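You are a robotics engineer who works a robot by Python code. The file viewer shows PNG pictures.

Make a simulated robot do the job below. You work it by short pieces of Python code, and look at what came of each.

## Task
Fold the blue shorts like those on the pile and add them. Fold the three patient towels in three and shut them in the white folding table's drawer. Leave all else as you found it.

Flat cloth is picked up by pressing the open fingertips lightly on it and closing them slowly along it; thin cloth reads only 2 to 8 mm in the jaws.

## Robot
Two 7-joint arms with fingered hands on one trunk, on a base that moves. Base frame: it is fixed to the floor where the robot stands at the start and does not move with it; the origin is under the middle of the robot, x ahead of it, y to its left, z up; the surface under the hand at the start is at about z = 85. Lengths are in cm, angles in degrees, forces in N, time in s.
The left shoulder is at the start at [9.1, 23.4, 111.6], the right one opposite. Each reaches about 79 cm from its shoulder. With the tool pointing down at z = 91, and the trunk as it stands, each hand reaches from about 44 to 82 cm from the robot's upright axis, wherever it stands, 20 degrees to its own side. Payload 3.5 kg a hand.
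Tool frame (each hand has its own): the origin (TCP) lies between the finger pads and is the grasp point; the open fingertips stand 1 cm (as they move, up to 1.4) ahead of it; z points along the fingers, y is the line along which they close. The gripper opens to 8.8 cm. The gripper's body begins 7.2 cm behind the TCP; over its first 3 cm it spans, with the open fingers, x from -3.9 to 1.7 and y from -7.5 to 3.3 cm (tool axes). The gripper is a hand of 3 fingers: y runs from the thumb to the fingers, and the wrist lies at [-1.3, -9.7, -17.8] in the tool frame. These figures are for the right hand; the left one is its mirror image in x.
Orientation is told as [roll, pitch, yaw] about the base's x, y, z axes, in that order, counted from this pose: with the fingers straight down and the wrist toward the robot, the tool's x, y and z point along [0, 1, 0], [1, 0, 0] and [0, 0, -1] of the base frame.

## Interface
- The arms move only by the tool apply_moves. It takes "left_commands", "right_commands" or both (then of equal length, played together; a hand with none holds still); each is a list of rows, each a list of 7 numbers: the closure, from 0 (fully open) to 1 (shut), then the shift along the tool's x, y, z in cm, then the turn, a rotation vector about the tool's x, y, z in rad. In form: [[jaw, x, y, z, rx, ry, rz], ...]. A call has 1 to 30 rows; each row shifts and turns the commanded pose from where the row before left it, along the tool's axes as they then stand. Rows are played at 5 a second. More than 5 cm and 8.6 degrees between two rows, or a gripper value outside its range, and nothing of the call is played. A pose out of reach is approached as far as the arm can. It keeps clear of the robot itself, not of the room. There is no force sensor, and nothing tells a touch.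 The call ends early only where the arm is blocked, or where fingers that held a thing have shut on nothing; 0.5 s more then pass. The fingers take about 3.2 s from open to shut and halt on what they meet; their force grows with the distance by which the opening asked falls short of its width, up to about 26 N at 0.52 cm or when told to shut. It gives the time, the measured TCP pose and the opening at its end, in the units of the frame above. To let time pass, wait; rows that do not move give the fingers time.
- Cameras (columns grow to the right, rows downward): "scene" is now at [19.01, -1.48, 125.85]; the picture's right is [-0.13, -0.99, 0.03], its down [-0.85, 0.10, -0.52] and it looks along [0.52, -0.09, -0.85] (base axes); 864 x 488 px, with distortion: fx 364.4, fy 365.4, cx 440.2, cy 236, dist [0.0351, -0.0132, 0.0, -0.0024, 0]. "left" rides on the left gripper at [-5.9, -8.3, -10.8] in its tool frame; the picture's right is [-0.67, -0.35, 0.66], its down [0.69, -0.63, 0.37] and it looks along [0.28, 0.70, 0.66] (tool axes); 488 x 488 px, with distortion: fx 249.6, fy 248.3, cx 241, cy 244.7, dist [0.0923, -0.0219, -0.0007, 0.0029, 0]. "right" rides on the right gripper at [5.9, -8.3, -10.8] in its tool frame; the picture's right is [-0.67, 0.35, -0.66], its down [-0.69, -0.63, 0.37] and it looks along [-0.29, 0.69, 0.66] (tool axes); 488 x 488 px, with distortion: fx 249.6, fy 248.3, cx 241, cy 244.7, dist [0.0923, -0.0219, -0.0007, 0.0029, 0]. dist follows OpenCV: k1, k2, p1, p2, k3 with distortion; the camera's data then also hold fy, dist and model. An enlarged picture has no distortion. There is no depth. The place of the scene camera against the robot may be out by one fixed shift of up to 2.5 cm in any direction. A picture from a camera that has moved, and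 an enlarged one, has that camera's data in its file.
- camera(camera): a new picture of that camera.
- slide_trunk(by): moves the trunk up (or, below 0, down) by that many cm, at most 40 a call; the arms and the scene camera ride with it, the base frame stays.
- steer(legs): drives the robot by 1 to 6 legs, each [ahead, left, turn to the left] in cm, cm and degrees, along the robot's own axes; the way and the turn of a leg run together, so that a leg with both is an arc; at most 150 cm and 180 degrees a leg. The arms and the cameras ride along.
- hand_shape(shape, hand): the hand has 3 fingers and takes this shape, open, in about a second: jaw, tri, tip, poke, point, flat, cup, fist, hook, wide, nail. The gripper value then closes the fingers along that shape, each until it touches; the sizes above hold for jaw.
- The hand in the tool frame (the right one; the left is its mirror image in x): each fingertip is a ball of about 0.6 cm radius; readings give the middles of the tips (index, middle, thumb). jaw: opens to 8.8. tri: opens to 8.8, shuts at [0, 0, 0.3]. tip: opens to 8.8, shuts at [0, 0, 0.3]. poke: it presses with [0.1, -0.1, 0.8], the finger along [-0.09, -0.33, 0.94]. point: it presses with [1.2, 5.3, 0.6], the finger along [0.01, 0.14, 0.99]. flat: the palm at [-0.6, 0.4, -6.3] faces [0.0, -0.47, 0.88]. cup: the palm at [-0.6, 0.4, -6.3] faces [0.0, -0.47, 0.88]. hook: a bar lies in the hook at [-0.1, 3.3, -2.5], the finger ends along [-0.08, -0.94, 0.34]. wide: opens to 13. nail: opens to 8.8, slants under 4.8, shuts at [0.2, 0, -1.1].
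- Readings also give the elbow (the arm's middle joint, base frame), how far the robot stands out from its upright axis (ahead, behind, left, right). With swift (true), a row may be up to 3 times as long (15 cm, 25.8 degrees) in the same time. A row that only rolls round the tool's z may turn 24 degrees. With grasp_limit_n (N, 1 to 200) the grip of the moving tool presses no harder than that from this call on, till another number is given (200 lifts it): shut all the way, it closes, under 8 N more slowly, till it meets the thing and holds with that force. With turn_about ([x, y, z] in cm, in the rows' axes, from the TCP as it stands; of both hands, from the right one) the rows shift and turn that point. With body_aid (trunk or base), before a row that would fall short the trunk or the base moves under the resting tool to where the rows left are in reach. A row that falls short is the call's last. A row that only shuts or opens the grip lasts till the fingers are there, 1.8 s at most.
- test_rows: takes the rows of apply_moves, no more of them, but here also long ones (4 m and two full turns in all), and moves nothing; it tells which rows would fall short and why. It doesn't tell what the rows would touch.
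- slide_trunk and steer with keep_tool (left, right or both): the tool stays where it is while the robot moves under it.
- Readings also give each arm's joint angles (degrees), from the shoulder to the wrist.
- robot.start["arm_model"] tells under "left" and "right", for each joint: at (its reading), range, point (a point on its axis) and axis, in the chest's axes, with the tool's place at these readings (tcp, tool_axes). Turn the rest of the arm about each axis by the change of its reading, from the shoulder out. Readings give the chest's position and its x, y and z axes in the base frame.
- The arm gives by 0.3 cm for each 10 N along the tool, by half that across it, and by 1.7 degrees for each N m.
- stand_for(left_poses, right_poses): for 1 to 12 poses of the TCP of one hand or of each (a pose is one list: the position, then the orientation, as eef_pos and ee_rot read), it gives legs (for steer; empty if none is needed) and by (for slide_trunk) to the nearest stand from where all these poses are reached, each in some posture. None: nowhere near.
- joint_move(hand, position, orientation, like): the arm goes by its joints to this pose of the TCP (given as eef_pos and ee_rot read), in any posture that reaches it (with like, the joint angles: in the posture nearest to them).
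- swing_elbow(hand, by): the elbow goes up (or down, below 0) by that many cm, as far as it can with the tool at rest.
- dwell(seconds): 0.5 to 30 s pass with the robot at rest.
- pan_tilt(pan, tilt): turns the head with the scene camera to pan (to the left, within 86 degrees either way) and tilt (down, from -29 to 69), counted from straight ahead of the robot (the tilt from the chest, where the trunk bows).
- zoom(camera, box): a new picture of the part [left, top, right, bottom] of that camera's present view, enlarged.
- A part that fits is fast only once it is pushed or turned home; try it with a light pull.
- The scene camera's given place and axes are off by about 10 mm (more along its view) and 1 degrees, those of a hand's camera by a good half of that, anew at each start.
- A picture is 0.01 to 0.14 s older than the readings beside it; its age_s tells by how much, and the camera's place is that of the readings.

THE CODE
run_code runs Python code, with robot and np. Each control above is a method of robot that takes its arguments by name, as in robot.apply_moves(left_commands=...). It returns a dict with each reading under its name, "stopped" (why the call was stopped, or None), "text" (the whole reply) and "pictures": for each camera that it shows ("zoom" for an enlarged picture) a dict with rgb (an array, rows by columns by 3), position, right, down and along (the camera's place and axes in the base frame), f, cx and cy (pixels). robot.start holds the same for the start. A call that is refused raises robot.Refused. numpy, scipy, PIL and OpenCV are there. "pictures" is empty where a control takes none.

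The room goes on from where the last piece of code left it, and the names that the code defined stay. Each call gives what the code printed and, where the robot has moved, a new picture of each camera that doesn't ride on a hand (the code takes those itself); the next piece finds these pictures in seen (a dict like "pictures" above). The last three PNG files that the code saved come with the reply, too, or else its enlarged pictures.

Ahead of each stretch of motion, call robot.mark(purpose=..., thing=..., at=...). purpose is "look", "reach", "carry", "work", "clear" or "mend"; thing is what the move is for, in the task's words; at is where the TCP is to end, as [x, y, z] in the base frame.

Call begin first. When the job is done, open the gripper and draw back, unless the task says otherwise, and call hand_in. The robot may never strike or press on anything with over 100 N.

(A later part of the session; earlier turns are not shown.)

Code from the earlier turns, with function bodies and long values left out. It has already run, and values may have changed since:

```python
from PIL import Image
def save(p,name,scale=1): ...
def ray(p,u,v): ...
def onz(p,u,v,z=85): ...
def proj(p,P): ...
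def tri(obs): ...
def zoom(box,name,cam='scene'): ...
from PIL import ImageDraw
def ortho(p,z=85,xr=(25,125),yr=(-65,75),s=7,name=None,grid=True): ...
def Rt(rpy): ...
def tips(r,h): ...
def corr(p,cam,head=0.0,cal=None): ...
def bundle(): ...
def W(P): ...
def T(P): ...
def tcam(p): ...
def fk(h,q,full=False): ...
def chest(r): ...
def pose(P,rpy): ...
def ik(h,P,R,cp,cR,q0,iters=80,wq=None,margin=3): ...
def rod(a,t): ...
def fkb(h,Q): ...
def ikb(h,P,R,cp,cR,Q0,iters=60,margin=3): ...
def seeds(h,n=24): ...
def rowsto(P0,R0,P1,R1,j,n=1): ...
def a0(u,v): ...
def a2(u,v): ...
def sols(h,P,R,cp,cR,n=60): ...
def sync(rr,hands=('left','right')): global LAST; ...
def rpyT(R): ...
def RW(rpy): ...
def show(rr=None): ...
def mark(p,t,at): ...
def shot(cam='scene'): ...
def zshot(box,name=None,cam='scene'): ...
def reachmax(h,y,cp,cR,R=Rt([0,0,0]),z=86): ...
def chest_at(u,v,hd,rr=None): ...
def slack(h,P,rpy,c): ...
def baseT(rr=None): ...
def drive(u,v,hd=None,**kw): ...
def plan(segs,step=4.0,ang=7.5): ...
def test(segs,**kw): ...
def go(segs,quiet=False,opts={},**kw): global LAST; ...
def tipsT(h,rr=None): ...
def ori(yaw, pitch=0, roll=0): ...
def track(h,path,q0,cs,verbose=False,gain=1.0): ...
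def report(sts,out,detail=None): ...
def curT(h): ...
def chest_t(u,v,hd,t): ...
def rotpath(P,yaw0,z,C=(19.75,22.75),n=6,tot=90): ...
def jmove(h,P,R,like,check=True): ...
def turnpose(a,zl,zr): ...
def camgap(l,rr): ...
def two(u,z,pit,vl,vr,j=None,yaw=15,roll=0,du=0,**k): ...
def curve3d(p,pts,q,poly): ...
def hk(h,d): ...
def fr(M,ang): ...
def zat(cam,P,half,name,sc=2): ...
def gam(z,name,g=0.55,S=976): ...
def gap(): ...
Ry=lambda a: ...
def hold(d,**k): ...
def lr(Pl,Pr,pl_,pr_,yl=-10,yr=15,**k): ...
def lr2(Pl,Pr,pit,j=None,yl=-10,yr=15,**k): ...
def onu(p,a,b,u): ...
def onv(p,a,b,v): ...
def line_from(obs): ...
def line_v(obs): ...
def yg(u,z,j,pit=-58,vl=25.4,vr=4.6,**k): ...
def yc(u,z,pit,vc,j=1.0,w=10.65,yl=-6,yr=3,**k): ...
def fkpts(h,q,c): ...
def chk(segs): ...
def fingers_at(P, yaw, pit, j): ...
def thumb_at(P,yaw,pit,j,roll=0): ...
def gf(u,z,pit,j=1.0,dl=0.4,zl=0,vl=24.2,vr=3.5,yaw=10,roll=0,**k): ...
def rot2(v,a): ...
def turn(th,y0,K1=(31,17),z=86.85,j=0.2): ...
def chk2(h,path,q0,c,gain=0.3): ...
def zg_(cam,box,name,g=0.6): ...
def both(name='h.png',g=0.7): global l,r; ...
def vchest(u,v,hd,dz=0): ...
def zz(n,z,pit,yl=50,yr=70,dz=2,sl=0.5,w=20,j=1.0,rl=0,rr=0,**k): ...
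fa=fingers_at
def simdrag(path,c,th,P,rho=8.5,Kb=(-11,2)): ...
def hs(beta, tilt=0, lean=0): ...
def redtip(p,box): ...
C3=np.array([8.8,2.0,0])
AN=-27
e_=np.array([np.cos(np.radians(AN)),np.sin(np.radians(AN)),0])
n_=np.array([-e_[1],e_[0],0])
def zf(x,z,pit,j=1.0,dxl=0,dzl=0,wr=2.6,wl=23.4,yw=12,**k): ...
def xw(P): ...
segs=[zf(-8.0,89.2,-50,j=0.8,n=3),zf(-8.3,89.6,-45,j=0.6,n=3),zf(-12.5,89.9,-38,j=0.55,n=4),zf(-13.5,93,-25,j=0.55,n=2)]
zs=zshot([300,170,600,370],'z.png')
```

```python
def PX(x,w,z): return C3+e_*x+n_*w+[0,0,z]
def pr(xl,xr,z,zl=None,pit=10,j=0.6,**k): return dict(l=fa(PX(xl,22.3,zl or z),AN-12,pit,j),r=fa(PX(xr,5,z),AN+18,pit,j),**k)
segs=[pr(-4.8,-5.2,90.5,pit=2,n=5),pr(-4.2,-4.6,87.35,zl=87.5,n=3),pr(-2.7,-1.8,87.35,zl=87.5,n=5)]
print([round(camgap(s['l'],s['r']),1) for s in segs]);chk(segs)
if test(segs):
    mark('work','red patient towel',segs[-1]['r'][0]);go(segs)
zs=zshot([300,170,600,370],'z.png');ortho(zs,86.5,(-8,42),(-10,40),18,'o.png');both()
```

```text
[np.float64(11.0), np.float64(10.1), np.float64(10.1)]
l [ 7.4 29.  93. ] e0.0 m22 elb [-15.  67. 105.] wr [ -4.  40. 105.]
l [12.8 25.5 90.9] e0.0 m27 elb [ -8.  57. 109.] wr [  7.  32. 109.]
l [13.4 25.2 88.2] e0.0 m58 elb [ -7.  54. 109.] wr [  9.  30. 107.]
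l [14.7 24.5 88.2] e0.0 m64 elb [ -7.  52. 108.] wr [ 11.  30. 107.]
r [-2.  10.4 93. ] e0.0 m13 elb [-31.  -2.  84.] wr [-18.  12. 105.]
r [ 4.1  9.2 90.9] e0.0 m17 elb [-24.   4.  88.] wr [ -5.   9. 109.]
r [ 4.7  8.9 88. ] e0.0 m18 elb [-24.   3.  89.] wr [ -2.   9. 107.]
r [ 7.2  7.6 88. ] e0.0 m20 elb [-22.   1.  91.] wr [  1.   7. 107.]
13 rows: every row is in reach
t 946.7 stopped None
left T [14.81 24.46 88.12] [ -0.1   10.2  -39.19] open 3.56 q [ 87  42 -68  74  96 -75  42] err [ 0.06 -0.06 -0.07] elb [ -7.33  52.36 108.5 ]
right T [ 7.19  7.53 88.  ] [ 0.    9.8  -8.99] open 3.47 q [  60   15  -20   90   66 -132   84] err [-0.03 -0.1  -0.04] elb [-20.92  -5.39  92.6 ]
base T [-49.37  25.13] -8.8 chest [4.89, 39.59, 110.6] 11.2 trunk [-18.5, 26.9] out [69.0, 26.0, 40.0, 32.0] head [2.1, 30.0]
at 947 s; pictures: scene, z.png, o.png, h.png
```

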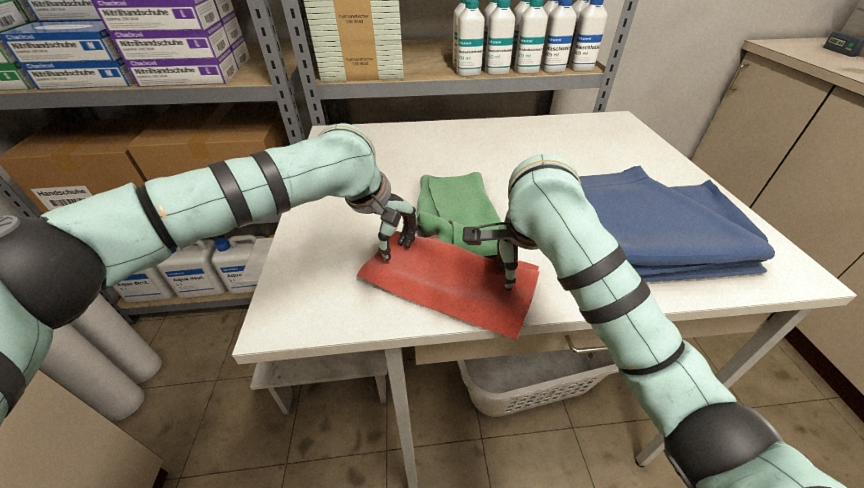

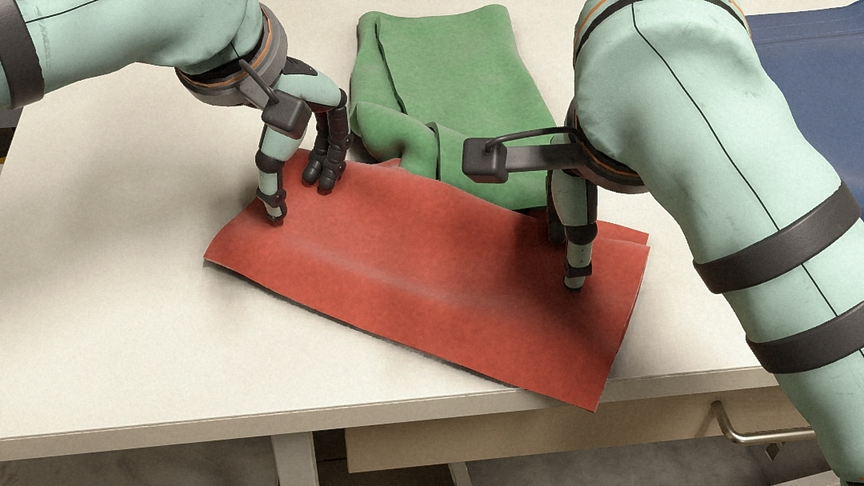

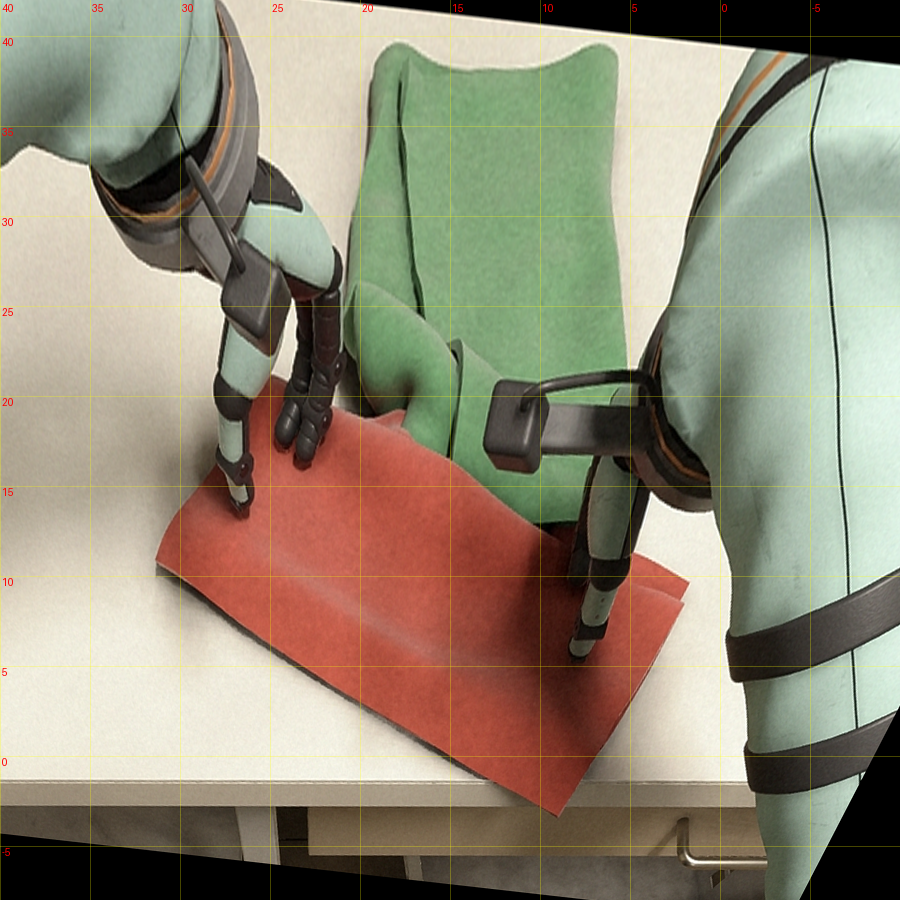

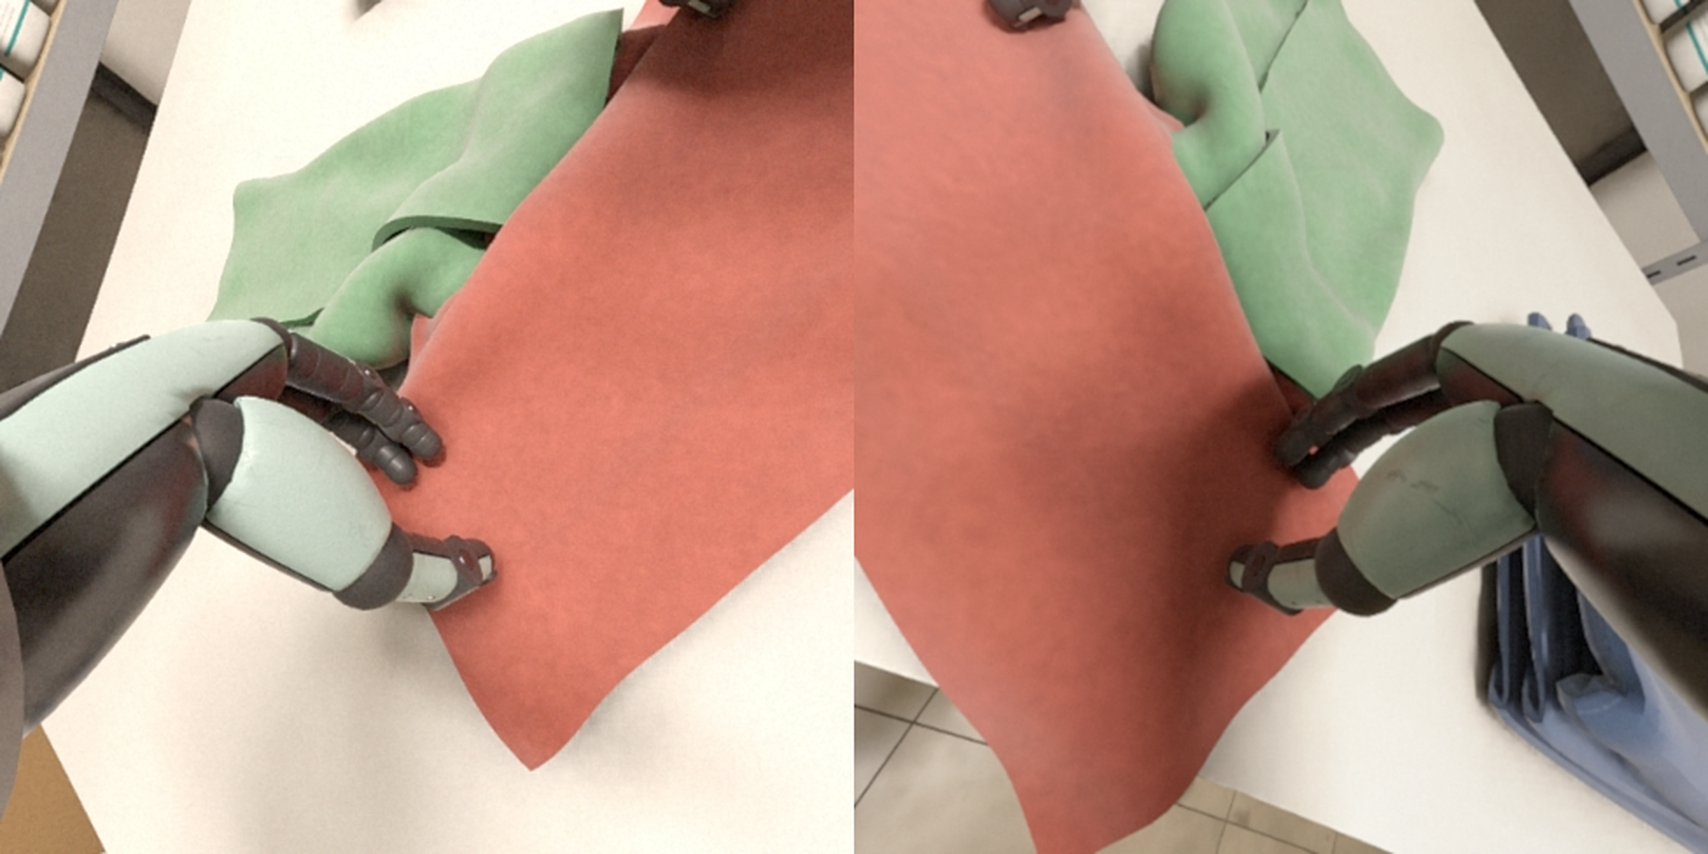

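```python
def slide(t,z,zl=None,pit=9,j=0.6,**k):
    an=AN*(1-t);e=np.array([np.cos(np.radians(an)),np.sin(np.radians(an)),0]);n=np.array([-e[1],e[0],0])
    c0=PX(-5,13.6,0);c1=np.array([-3.0+6.8,-4.2+13.6,0]);c=c0+(c1-c0)*t
    return dict(l=fa(c+n*8.7+[0,0,zl or z],an-12,pit,j),r=fa(c-n*8.6+[0,0,z],an+18,pit,j),**k)
segs=[pr(-3.2,-2.6,88.6,n=1),slide(0,88.4,n=2),slide(0,86.65,n=3),slide(1/3,86.65,n=4),slide(2/3,86.65,n=4),slide(1,86.65,n=4),slide(1,90.5,pit=4,n=2)]
print([round(camgap(s['l'],s['r']),1) for s in segs]);chk(segs)
if test(segs):
    mark('carry','red and green patient towels',segs[-2]['r'][0]);go(segs)
zs=zshot([320,170,620,370],'z.png');ortho(zs,86.5,(-8,42),(-10,40),18,'o.png');both()
```

```text
[np.float64(10.1), np.float64(10.2), np.float64(10.2), np.float64(10.2), np.float64(10.2), np.float64(10.2), np.float64(10.8)]
l [14.7 24.5 88.2] e0.0 m65 elb [ -7.  52. 108.] wr [ 11.  30. 107.]
l [14.3 24.8 89.3] e0.0 m65 elb [ -7.  53. 109.] wr [ 10.  30. 108.]
l [12.7 25.6 89. ] e0.0 m61 elb [ -8.  55. 109.] wr [  8.  31. 108.]
l [12.7 25.6 87.3] e0.0 m61 elb [ -8.  55. 108.] wr [  8.  31. 106.]
l [ 9.  23.5 87.3] e0.0 m51 elb [ -8.  54. 109.] wr [  4.  28. 106.]
l [ 5.3 21.1 87.3] e0.0 m45 elb [ -7.  53. 109.] wr [ -1.  25. 106.]
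l [ 1.6 18.6 87.3] e0.0 m41 elb [ -7.  50. 110.] wr [ -5.  21. 106.]
l [ 1.5 18.6 90.9] e0.0 m36 elb [ -7.  50. 112.] wr [ -6.  22. 109.]
r [ 7.2  7.6 88. ] e0.0 m33 elb [-21.  -6.  93.] wr [  1.   7. 107.]
r [ 6.5  8.  89.3] e0.0 m28 elb [-20.  -6.  93.] wr [ -0.   8. 108.]
r [ 4.4  9.1 89. ] e0.0 m24 elb [-21.  -6.  92.] wr [ -3.   9. 108.]
r [ 4.4  9.1 87.3] e0.0 m26 elb [-22.  -7.  92.] wr [ -3.   9. 106.]
r [ 3.3  5.9 87.3] e0.0 m31 elb [-23. -10.  92.] wr [ -3.   5. 106.]
r [ 2.4  2.9 87.3] e0.0 m37 elb [-25. -13.  92.] wr [ -4.   1. 106.]
r [ 1.6  0.1 87.3] e0.0 m39 elb [-26. -15.  92.] wr [ -4.  -3. 106.]
r [ 1.6  0.1 90.9] e0.0 m35 elb [-26. -16.  93.] wr [ -6.  -4. 109.]
20 rows: every row is in reach
t 951.4 stopped None
left T [ 1.56 18.43 90.85] [ -0.2    4.1  -11.99] open 3.53 q [ 97  41 -79 108  87 -96 118] err [ 0.04 -0.16 -0.09] elb [ -6.85  50.1  113.1 ]
right T [ 1.52 -0.01 90.87] [ 0.2   4.1  18.21] open 3.5 q [  48   29  -10  109   85 -127   56] err [-0.06 -0.09 -0.07] elb [-26.13 -13.66  91.1 ]
base T [-49.37  25.13] -8.8 chest [4.83, 39.53, 110.64] 11.2 trunk [-18.5, 26.9] out [60.0, 26.0, 37.0, 42.0] head [2.1, 30.0]
at 951 s; pictures: scene, z.png, o.png, h.png
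```

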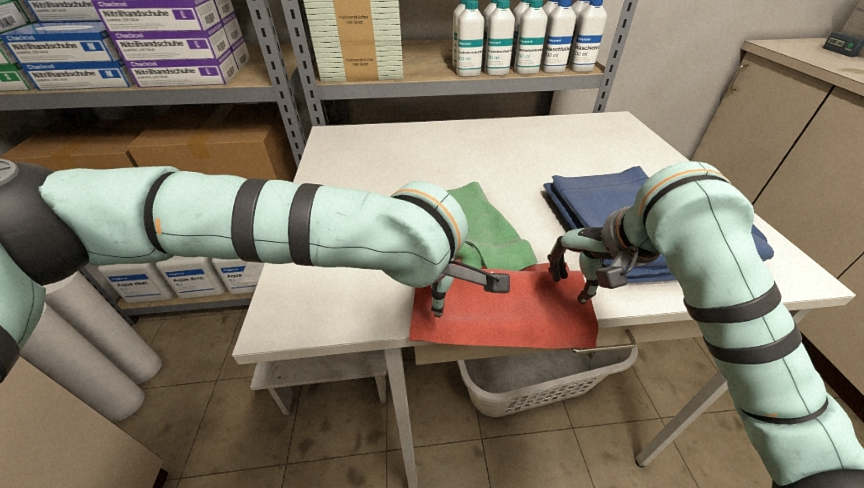

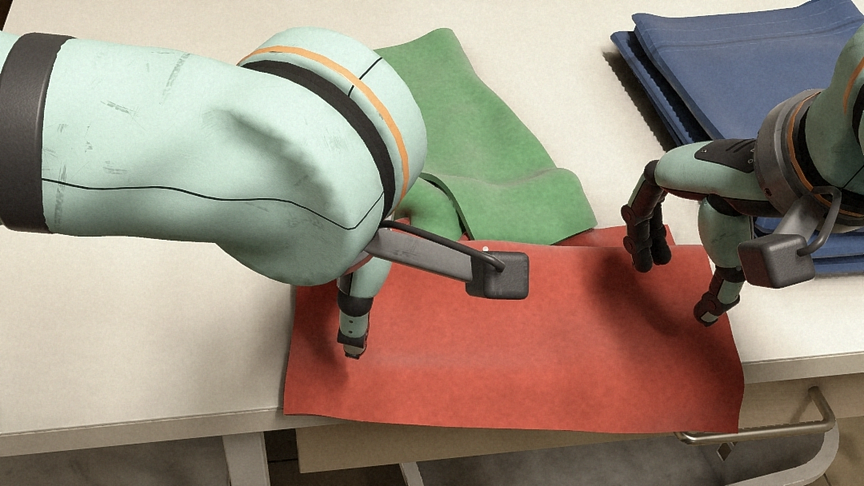

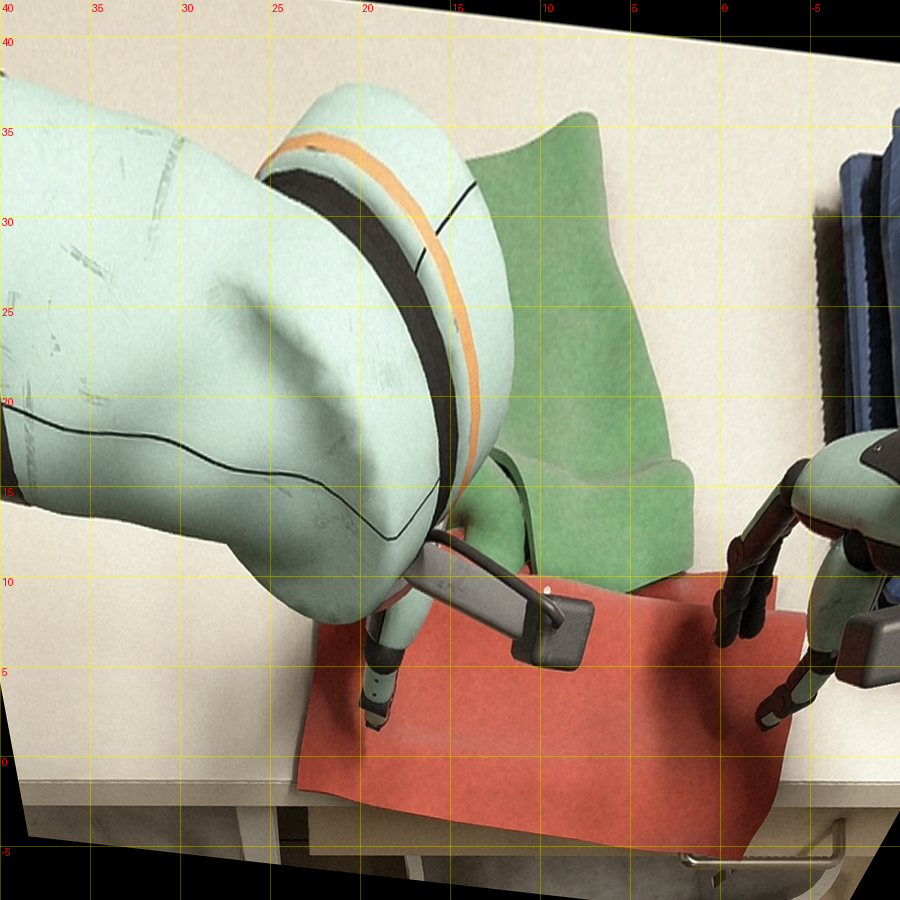

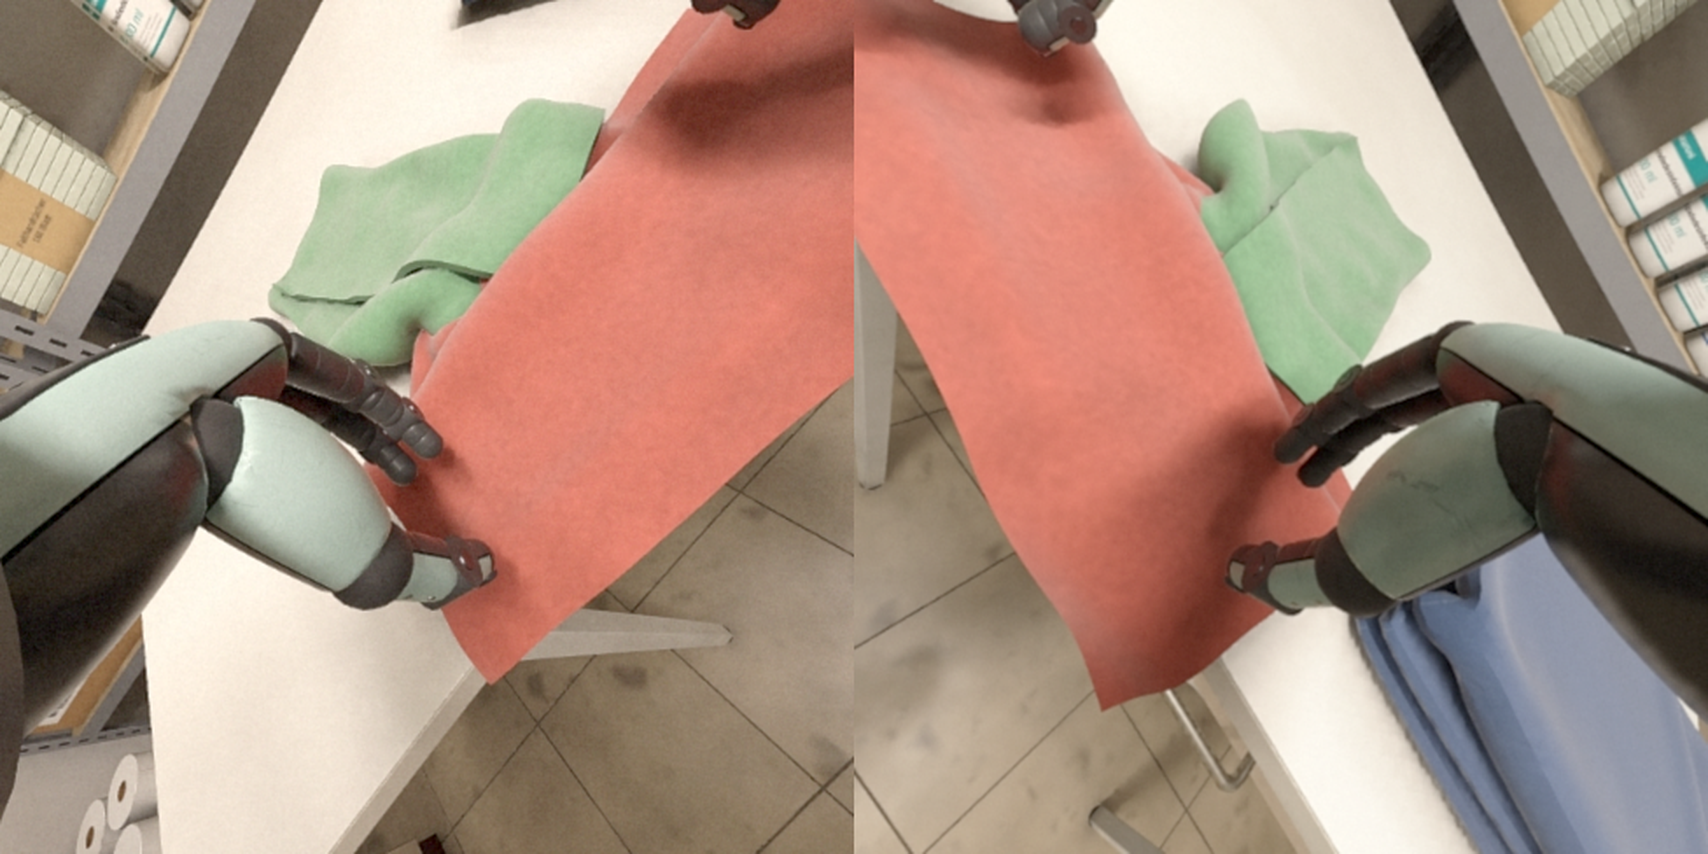

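```python
show()
p=shot('scene')
```

```text
t 951.4 stopped None
left T [ 1.56 18.43 90.85] [ -0.2    4.1  -11.99] open 3.53 q [ 97  41 -79 108  87 -96 118] err [ 0.04 -0.16 -0.09] elb [ -6.85  50.1  113.1 ]
right T [ 1.52 -0.01 90.87] [ 0.2   4.1  18.21] open 3.5 q [  48   29  -10  109   85 -127   56] err [-0.06 -0.09 -0.07] elb [-26.13 -13.66  91.1 ]
base T [-49.37  25.13] -8.8 chest [4.83, 39.53, 110.64] 11.2 trunk [-18.5, 26.9] out [60.0, 26.0, 37.0, 42.0] head [2.1, 30.0]
at 951 s; pictures: none, as the robot has not moved
```

```python
p=shot('scene');save(p,'s.png',1.6)
ortho(p,86,(-12,45),(-25,40),14,'o.png')
both()
```

```text
at 951 s; pictures: s.png, o.png, h.png
```

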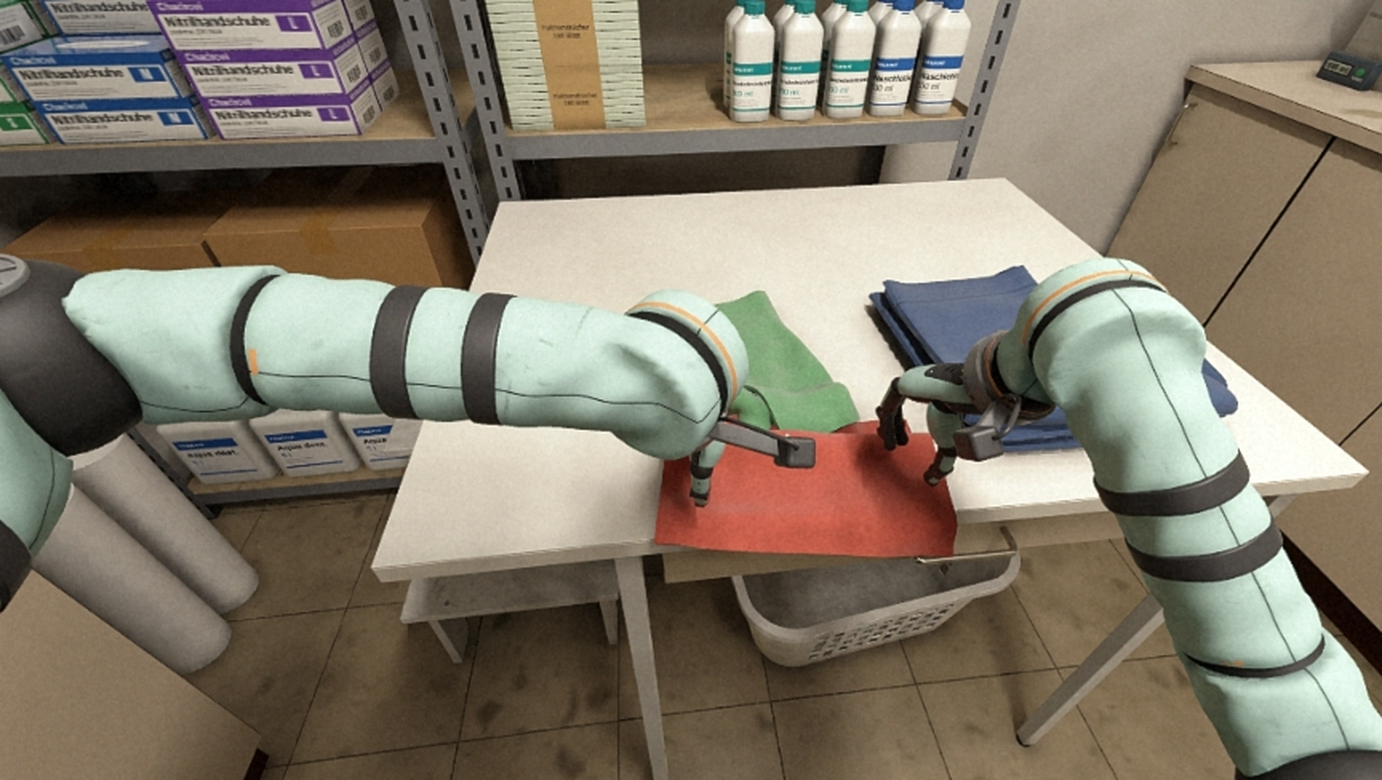

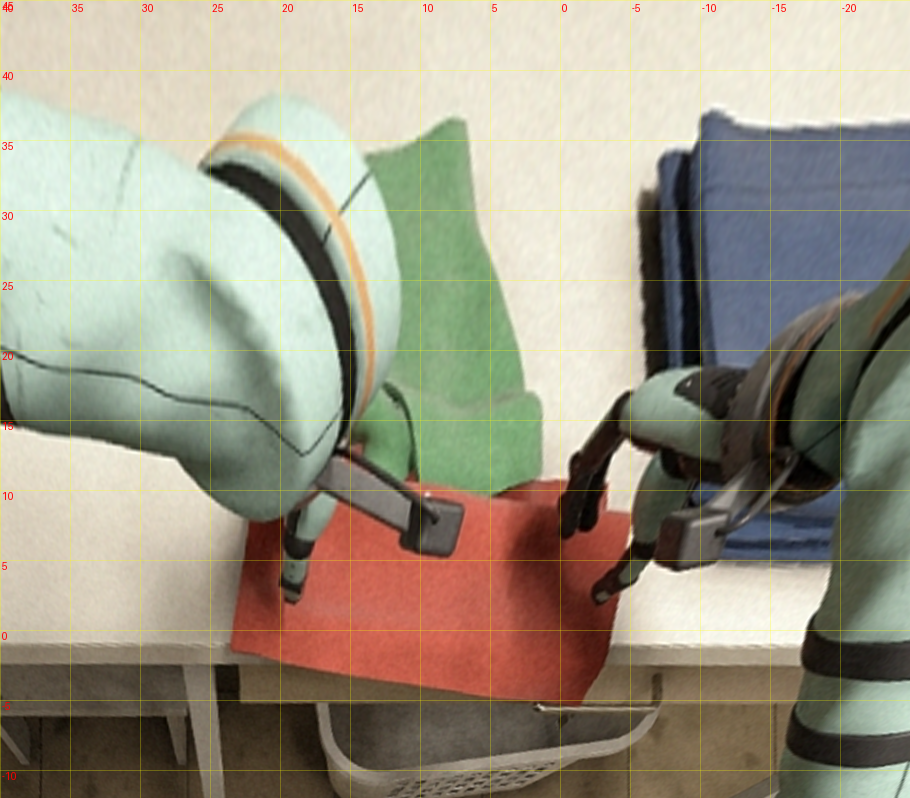

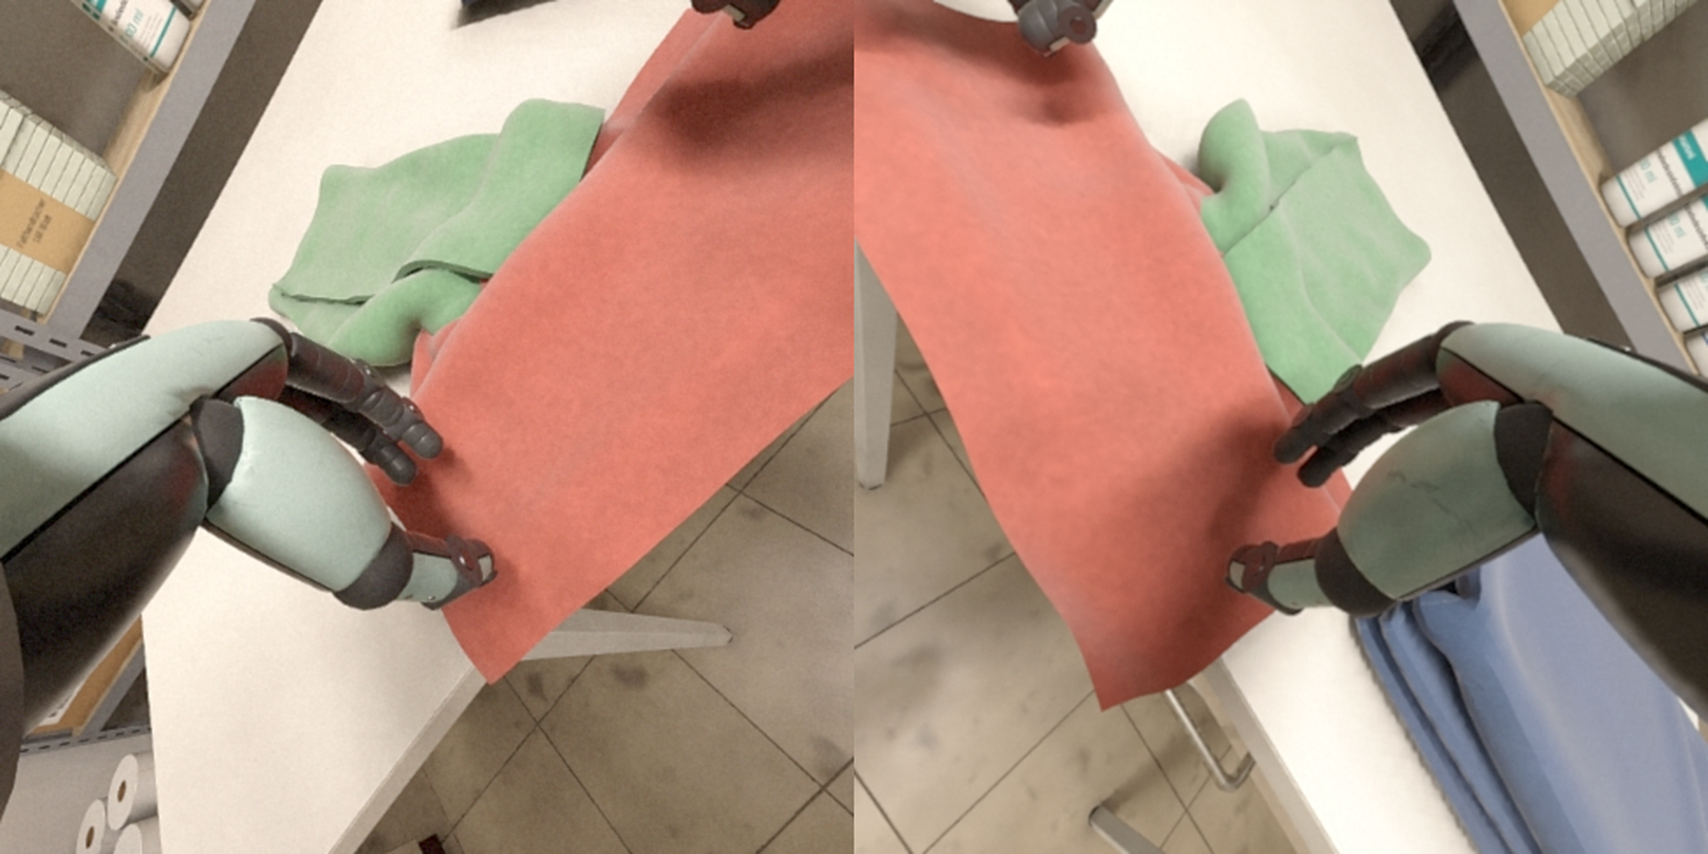

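```python
def sim2d(traj,c=3.0,mu=0.8,L=36.,Lr=10.5,drag=2.0,Tend=None,ds=1.0,ub=10.,dt=2e-4,rec=0.1):
    # vectorised over cases: traj(t)->(u,z,ang) arrays ; c, mu arrays
    c=np.atleast_1d(c).astype(float);mu=np.atleast_1d(mu).astype(float);K=len(c)
    N=int(L/ds)+1;s=np.arange(N)*ds;g=981.
    m=np.where(s<=Lr,2.,1.)*ds
    u0,z0,a0=traj(0.)
    X=np.zeros((K,N,2));X[:,:,0]=u0+s;X[:,:,1]=85.7;V=np.zeros_like(X)
    B=(c**3*g)[:,None]*(m[1:-1]/ds)[None,:]
    ks=3e6;kc=2e6;th=0.7;out=[]
    for it in range(int(Tend/dt)):
        t=it*dt;u,z,a=traj(t)
        d=X[:,1:]-X[:,:-1];ln=np.linalg.norm(d,axis=2);e=d/ln[...,None]
        dv=V[:,1:]-V[:,:-1]
        f=(ks*(ln-ds)+300*np.sum(dv*e,2))[...,None]*e
        F=np.zeros_like(X);F[:,:-1]+=f;F[:,1:]-=f
        n=np.stack([-e[...,1],e[...,0]],-1)
        ang=np.arctan2(e[:,:-1,0]*e[:,1:,1]-e[:,:-1,1]*e[:,1:,0],np.sum(e[:,:-1]*e[:,1:],2))
        om=np.sum(dv*n,2)/ln;M=B*(ang+0.004*(om[:,1:]-om[:,:-1]))/ds
        q=np.zeros((K,N-1));q[:,1:]-=M;q[:,:-1]+=M
        fb=(q/ln)[...,None]*n;F[:,1:]+=fb;F[:,:-1]-=fb
        F[...,1]-=m*g;F-=drag*m[None,:,None]*V
        # table slab
        P=X;cx=np.maximum(P[...,0],-0.5);cz=np.clip(P[...,1],82.8,85);D=np.stack([P[...,0]-cx,P[...,1]-cz],-1);dd=np.linalg.norm(D,axis=2)+1e-9
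        Vn=V+F/m[None,:,None]*dt
        for nn,pen in ((D/dd[...,None],th-dd),(np.array([0,1.]),71.5+th-P[...,1]),(np.array([-1.,0]),np.where(P[...,1]<79.6,P[...,0]-(ub-.3),-1))):
            vn=np.sum(Vn*nn,2);J=np.where(pen>0,np.maximum(0,-vn+pen*200),0)
            Vn=Vn+J[...,None]*nn;vt=Vn-np.sum(Vn*nn,2)[...,None]*nn;sp=np.linalg.norm(vt,axis=2)+1e-9
            Vn=Vn-vt*np.minimum(1,mu[:,None]*J/sp)[...,None]
        V=Vn;Xn=X+V*dt
        for k in (0,1):
            Xn[:,k,0]=u+k*ds*np.cos(np.radians(a));Xn[:,k,1]=z+k*ds*np.sin(np.radians(a));V[:,k]=(Xn[:,k]-X[:,k])/dt
        X=Xn
        if it%int(rec/dt)==0: out.append(X.copy())
    return np.array(out)
def mktraj(kp):
    kp=np.array(kp,float)
    ts=np.arange(0,kp[-1,0]+2,0.01);Y=np.stack([np.interp(ts,kp[:,0],kp[:,i]) for i in (1,2,3)],1)
    from scipy.ndimage import uniform_filter1d
    Y=uniform_filter1d(Y,15,axis=0,mode='nearest')
    def f(t):
        i=min(int(t/0.01),len(ts)-2);w=t/0.01-i;return Y[i]*(1-w)+Y[i+1]*w
    return f
def drawsim(outs,labels,name):
    K=outs[0].shape[1];s=5.5;w,h=int(50*s),int(24*s)
    im=Image.new('RGB',(w*K,h*len(outs)),'white');dr=ImageDraw.Draw(im)
    for j,o in enumerate(outs):
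        for k in range(K):
            f=lambda P:[(k*w+(x+36)*s,j*h+(92-z)*s) for x,z in P]
            dr.line(f([(13,85),(-.5,85),(-.5,82.8),(13,82.8)]),fill='black');dr.line(f([(-33,81.5),(-33,71.5),(10,71.5),(10,79.6)]),fill='black')
            for X in o[:-1]: dr.line(f(X[k]),fill=(190,190,230))
            dr.line(f(o[-1][k]),fill='red',width=2);dr.text((k*w+3,j*h+2),labels[j][k],fill='black')
    im.save(name)
import time
cs=[2.3,2.3,3,3,3.6,3.6];ms=[.5,.9,.5,.9,.5,.9]
trs={'slow low':[(0,-1.5,85.7,0),(.3,-1.5,86.5,-20),(1.2,-8,86,-30),(2.4,-15,78,-50),(3.2,-21,75.5,-70),(4.2,-28.5,75,-100)],
'brisk low':[(0,-1.5,85.7,0),(.3,-1.5,86.5,-20),(1.2,-8,86,-30),(2.4,-14,78,-70),(3.0,-28.5,76,-95),(3.4,-28.5,75,-100)],
'brisk high':[(0,-1.5,85.7,0),(.3,-1.5,86.5,-20),(1.2,-8,86,-30),(2.0,-28,84,-70),(2.6,-28.5,75,-100)]}
outs=[];t0=time.time()
for k,kp in trs.items():
    outs.append(sim2d(mktraj(kp),cs,ms,Tend=kp[-1][0]+.8));print(k,time.time()-t0)
drawsim(outs,[[f'{k} c{c} mu{m}' for c,m in zip(cs,ms)] for k in trs],'sim.png')
```

```text
slow low 6.777688980102539
brisk low 12.383949995040894
brisk high 17.09609055519104
at 951 s; pictures: sim.png
```

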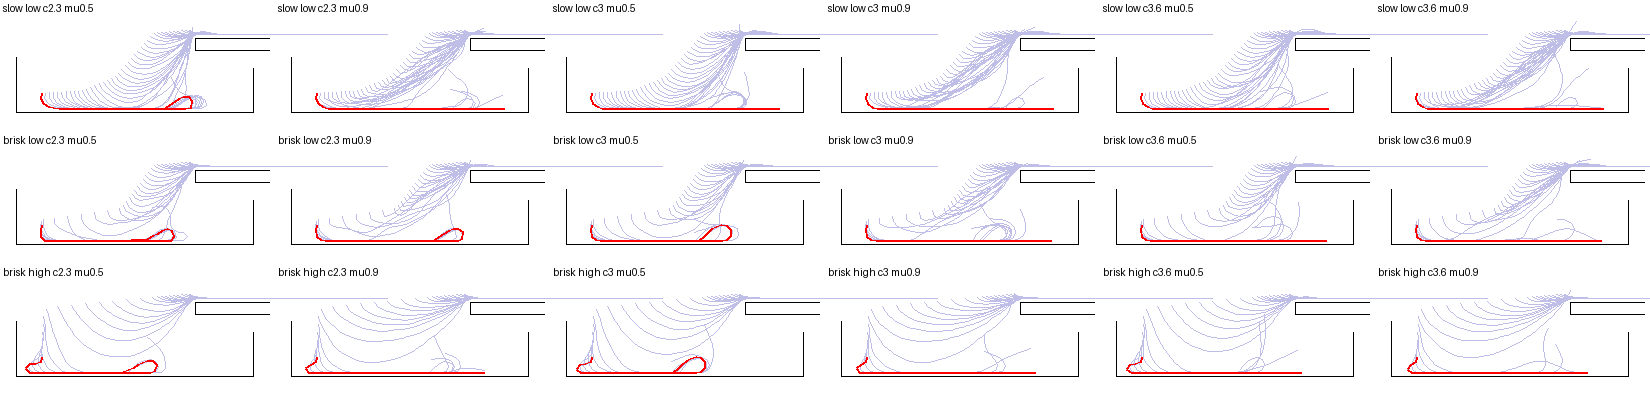

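```python
a=zg_('scene',[395,250,615,374],'a.png',0.8)
b=zg_('left',[180,230,380,430],'b.png',0.7)
c_=zg_('right',[90,230,310,450],'c.png',0.7)
```

```text
at 951 s; pictures: a.png, b.png, c.png
```

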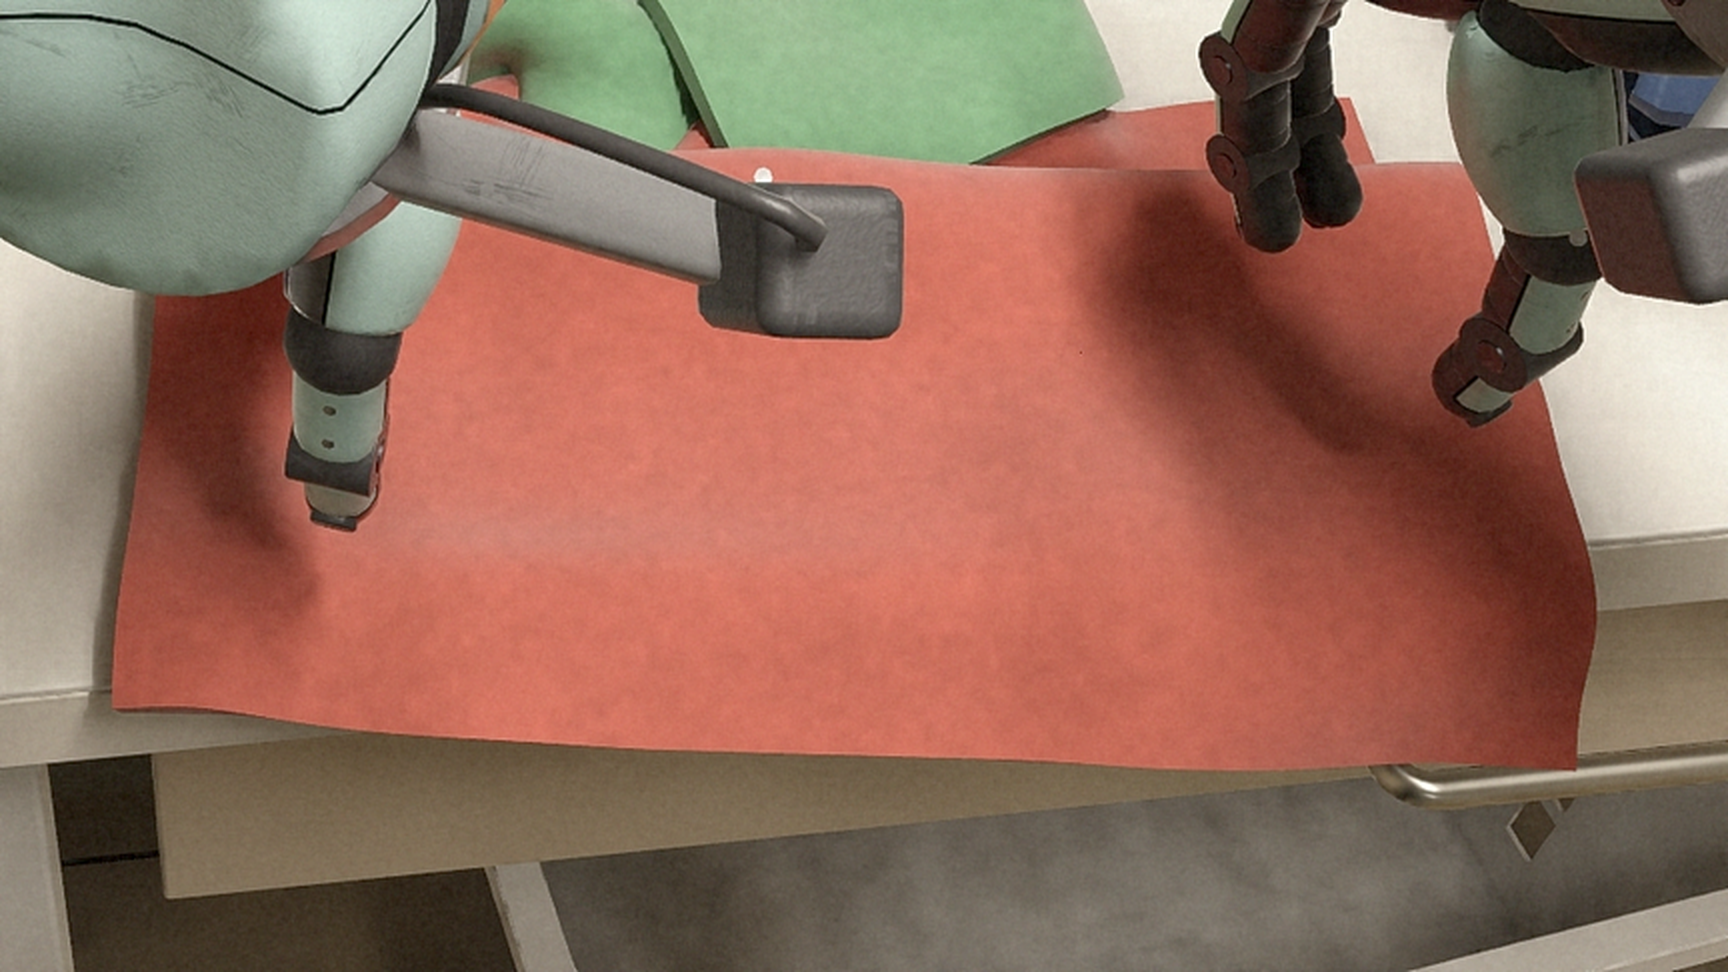

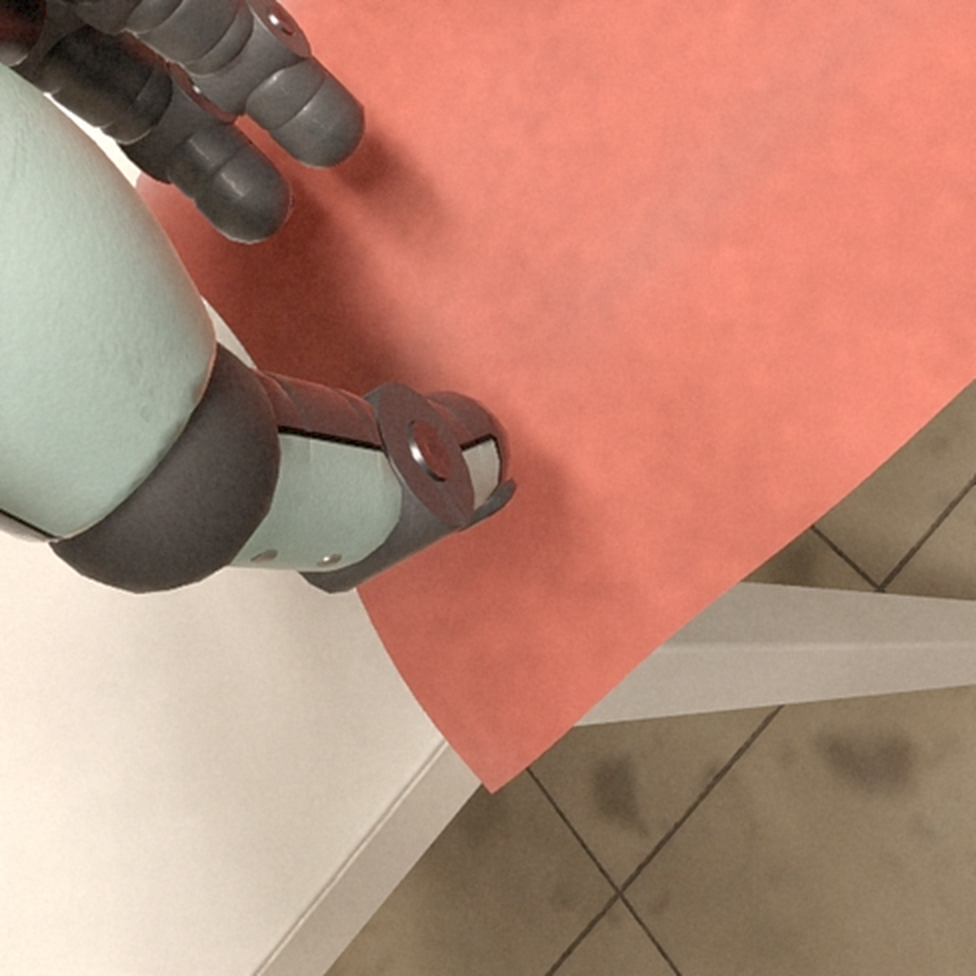

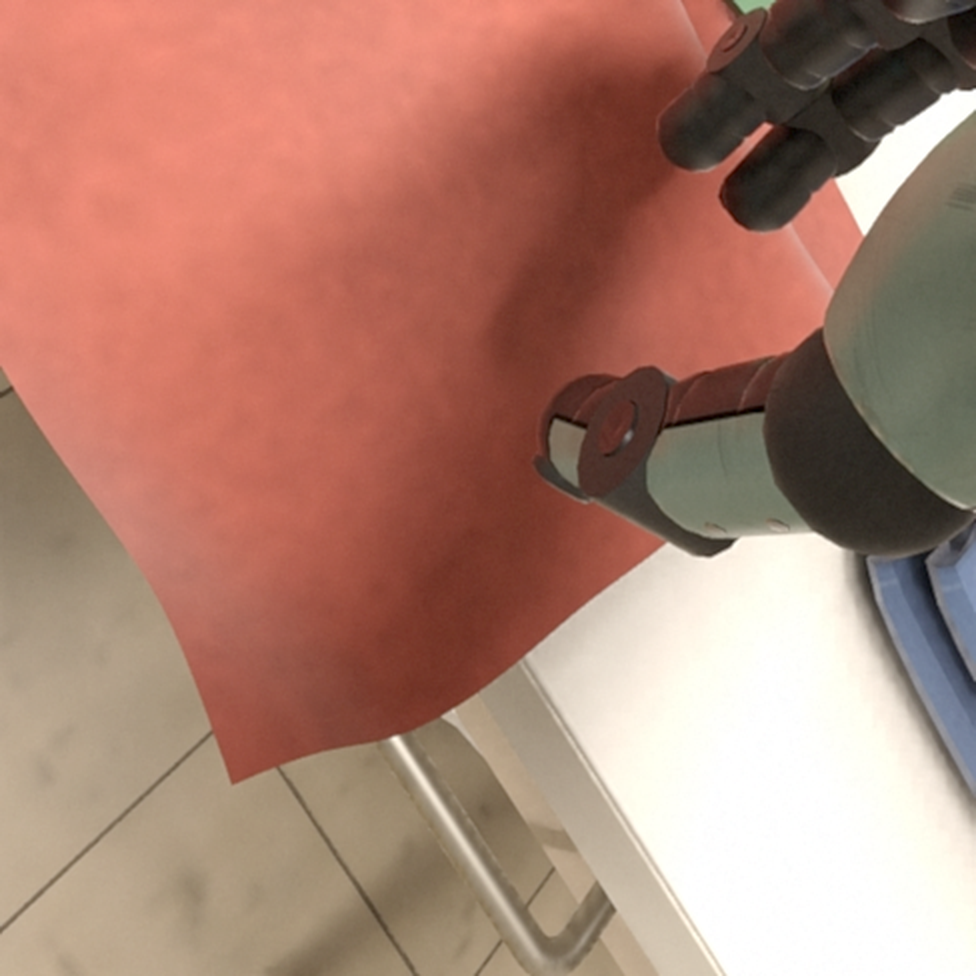

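```python
print(a['rgb'].shape,b['rgb'].shape,c_['rgb'].shape)
print('top hem L',tri([(a,113/2,708/2),(b,492/2,793/2)]))
print('top hem R',tri([(a,1576/2,769/2),(c_,232/2,783/2)]))
print('bottom hem R',onz(a,1351/2,98/2,85.45),'fold2 R',onz(a,1468/2,165/2,87),onz(a,1468/2,165/2,86.5))
print('fold2 mid',onz(a,1100/2,168/2,87),onz(a,760/2,147/2,87.3))
print('table edge',onz(a,50/2,693/2,85),onz(a,1650/2,535/2,85),onz(b,350/2,840/2,85),onz(c_,620/2,830/2,85))
print('hump',[onz(a,x/2,y/2,87).round(1) for x,y in [(400,560),(600,560),(850,570)]])
print('hem',[onz(a,x/2,y/2,85.8).round(1) for x,y in [(300,727),(600,748),(900,755),(1200,770)]])
print('left edge',[onz(b,x/2,y/2,86.7).round(1) for x,y in [(140,178),(205,298),(360,592)]])
```

```text
(486, 864, 3) (488, 488, 3) (488, 488, 3)
top hem L (array([-1.4 , 23.47, 85.71]), [np.float64(0.03615483015606306), np.float64(0.03615483015606036)])
top hem R (array([-3.87, -3.28, 82.85]), [np.float64(0.14784351226240894), np.float64(0.14784351226240658)])
bottom hem R [10.89 -3.87 85.45] fold2 R [ 7.36 -4.62 87.  ] [ 7.79 -4.93 86.5 ]
fold2 mid [ 8.12  2.86 87.  ] [ 9.21  9.7  87.3 ]
table edge [-0.46 24.62 85.  ] [-0.43 -5.48 85.  ] [-0.07 26.17 85.  ] [-0.41 -7.67 85.  ]
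hump [array([ 0.3, 18.2, 87. ]), array([-0.1, 14.6, 87. ]), array([-0.9, 10.3, 87. ])]
hem [array([-2.2, 20.3, 85.8]), array([-3.2, 15.1, 85.8]), array([-3.9, 10. , 85.8]), array([-4.8,  4.9, 85.8])]
left edge [array([10.2, 21.5, 86.7]), array([ 7. , 21.9, 86.7]), array([ 1.3, 22.8, 86.7])]
at 951 s; pictures: none, as the robot has not moved
```

```python
def pd(ul,ur,z,dy=0,vl=18.9,vr=0.2,**k): return dict(l=([ul,vl,z],ori(-12+dy,4),.62),r=([ur,vr,z],ori(14+dy,4),.62),**k)
segs=[pd(5.7,3.6,88.6,n=3),pd(5.7,3.6,86.9,n=3),pd(2.5,2.7,86.9,7,18.8,0.3,n=6),pd(2.5,2.7,91,7,18.8,0.3,n=3)]
print(test(segs));chk(segs)
```

```text
15 rows: every row is in reach
True
l [ 1.5 18.6 90.9] e0.0 m36 elb [ -7.  50. 113.] wr [ -6.  22. 109.]
l [ 5.7 18.9 88.6] e0.0 m39 elb [ -7.  50. 111.] wr [ -2.  22. 107.]
l [ 5.7 18.9 86.9] e0.0 m45 elb [ -7.  50. 110.] wr [ -2.  22. 105.]
l [ 2.5 18.8 86.9] e0.0 m40 elb [ -7.  49. 110.] wr [ -6.  21. 105.]
l [ 2.5 18.8 91. ] e0.0 m39 elb [ -7.  49. 113.] wr [ -6.  21. 109.]
r [ 1.6  0.1 90.9] e0.0 m35 elb [-26. -14.  91.] wr [ -6.  -4. 109.]
r [ 3.6  0.2 88.6] e0.0 m36 elb [-26. -13.  91.] wr [ -4.  -3. 107.]
r [ 3.6  0.2 86.9] e0.0 m40 elb [-27. -13.  90.] wr [ -4.  -3. 105.]
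r [ 2.7  0.3 86.9] e0.0 m39 elb [-27. -14.  90.] wr [ -5.  -4. 105.]
r [ 2.7  0.3 91. ] e0.0 m38 elb [-25. -14.  92.] wr [ -5.  -4. 109.]
at 951 s; pictures: scene
```

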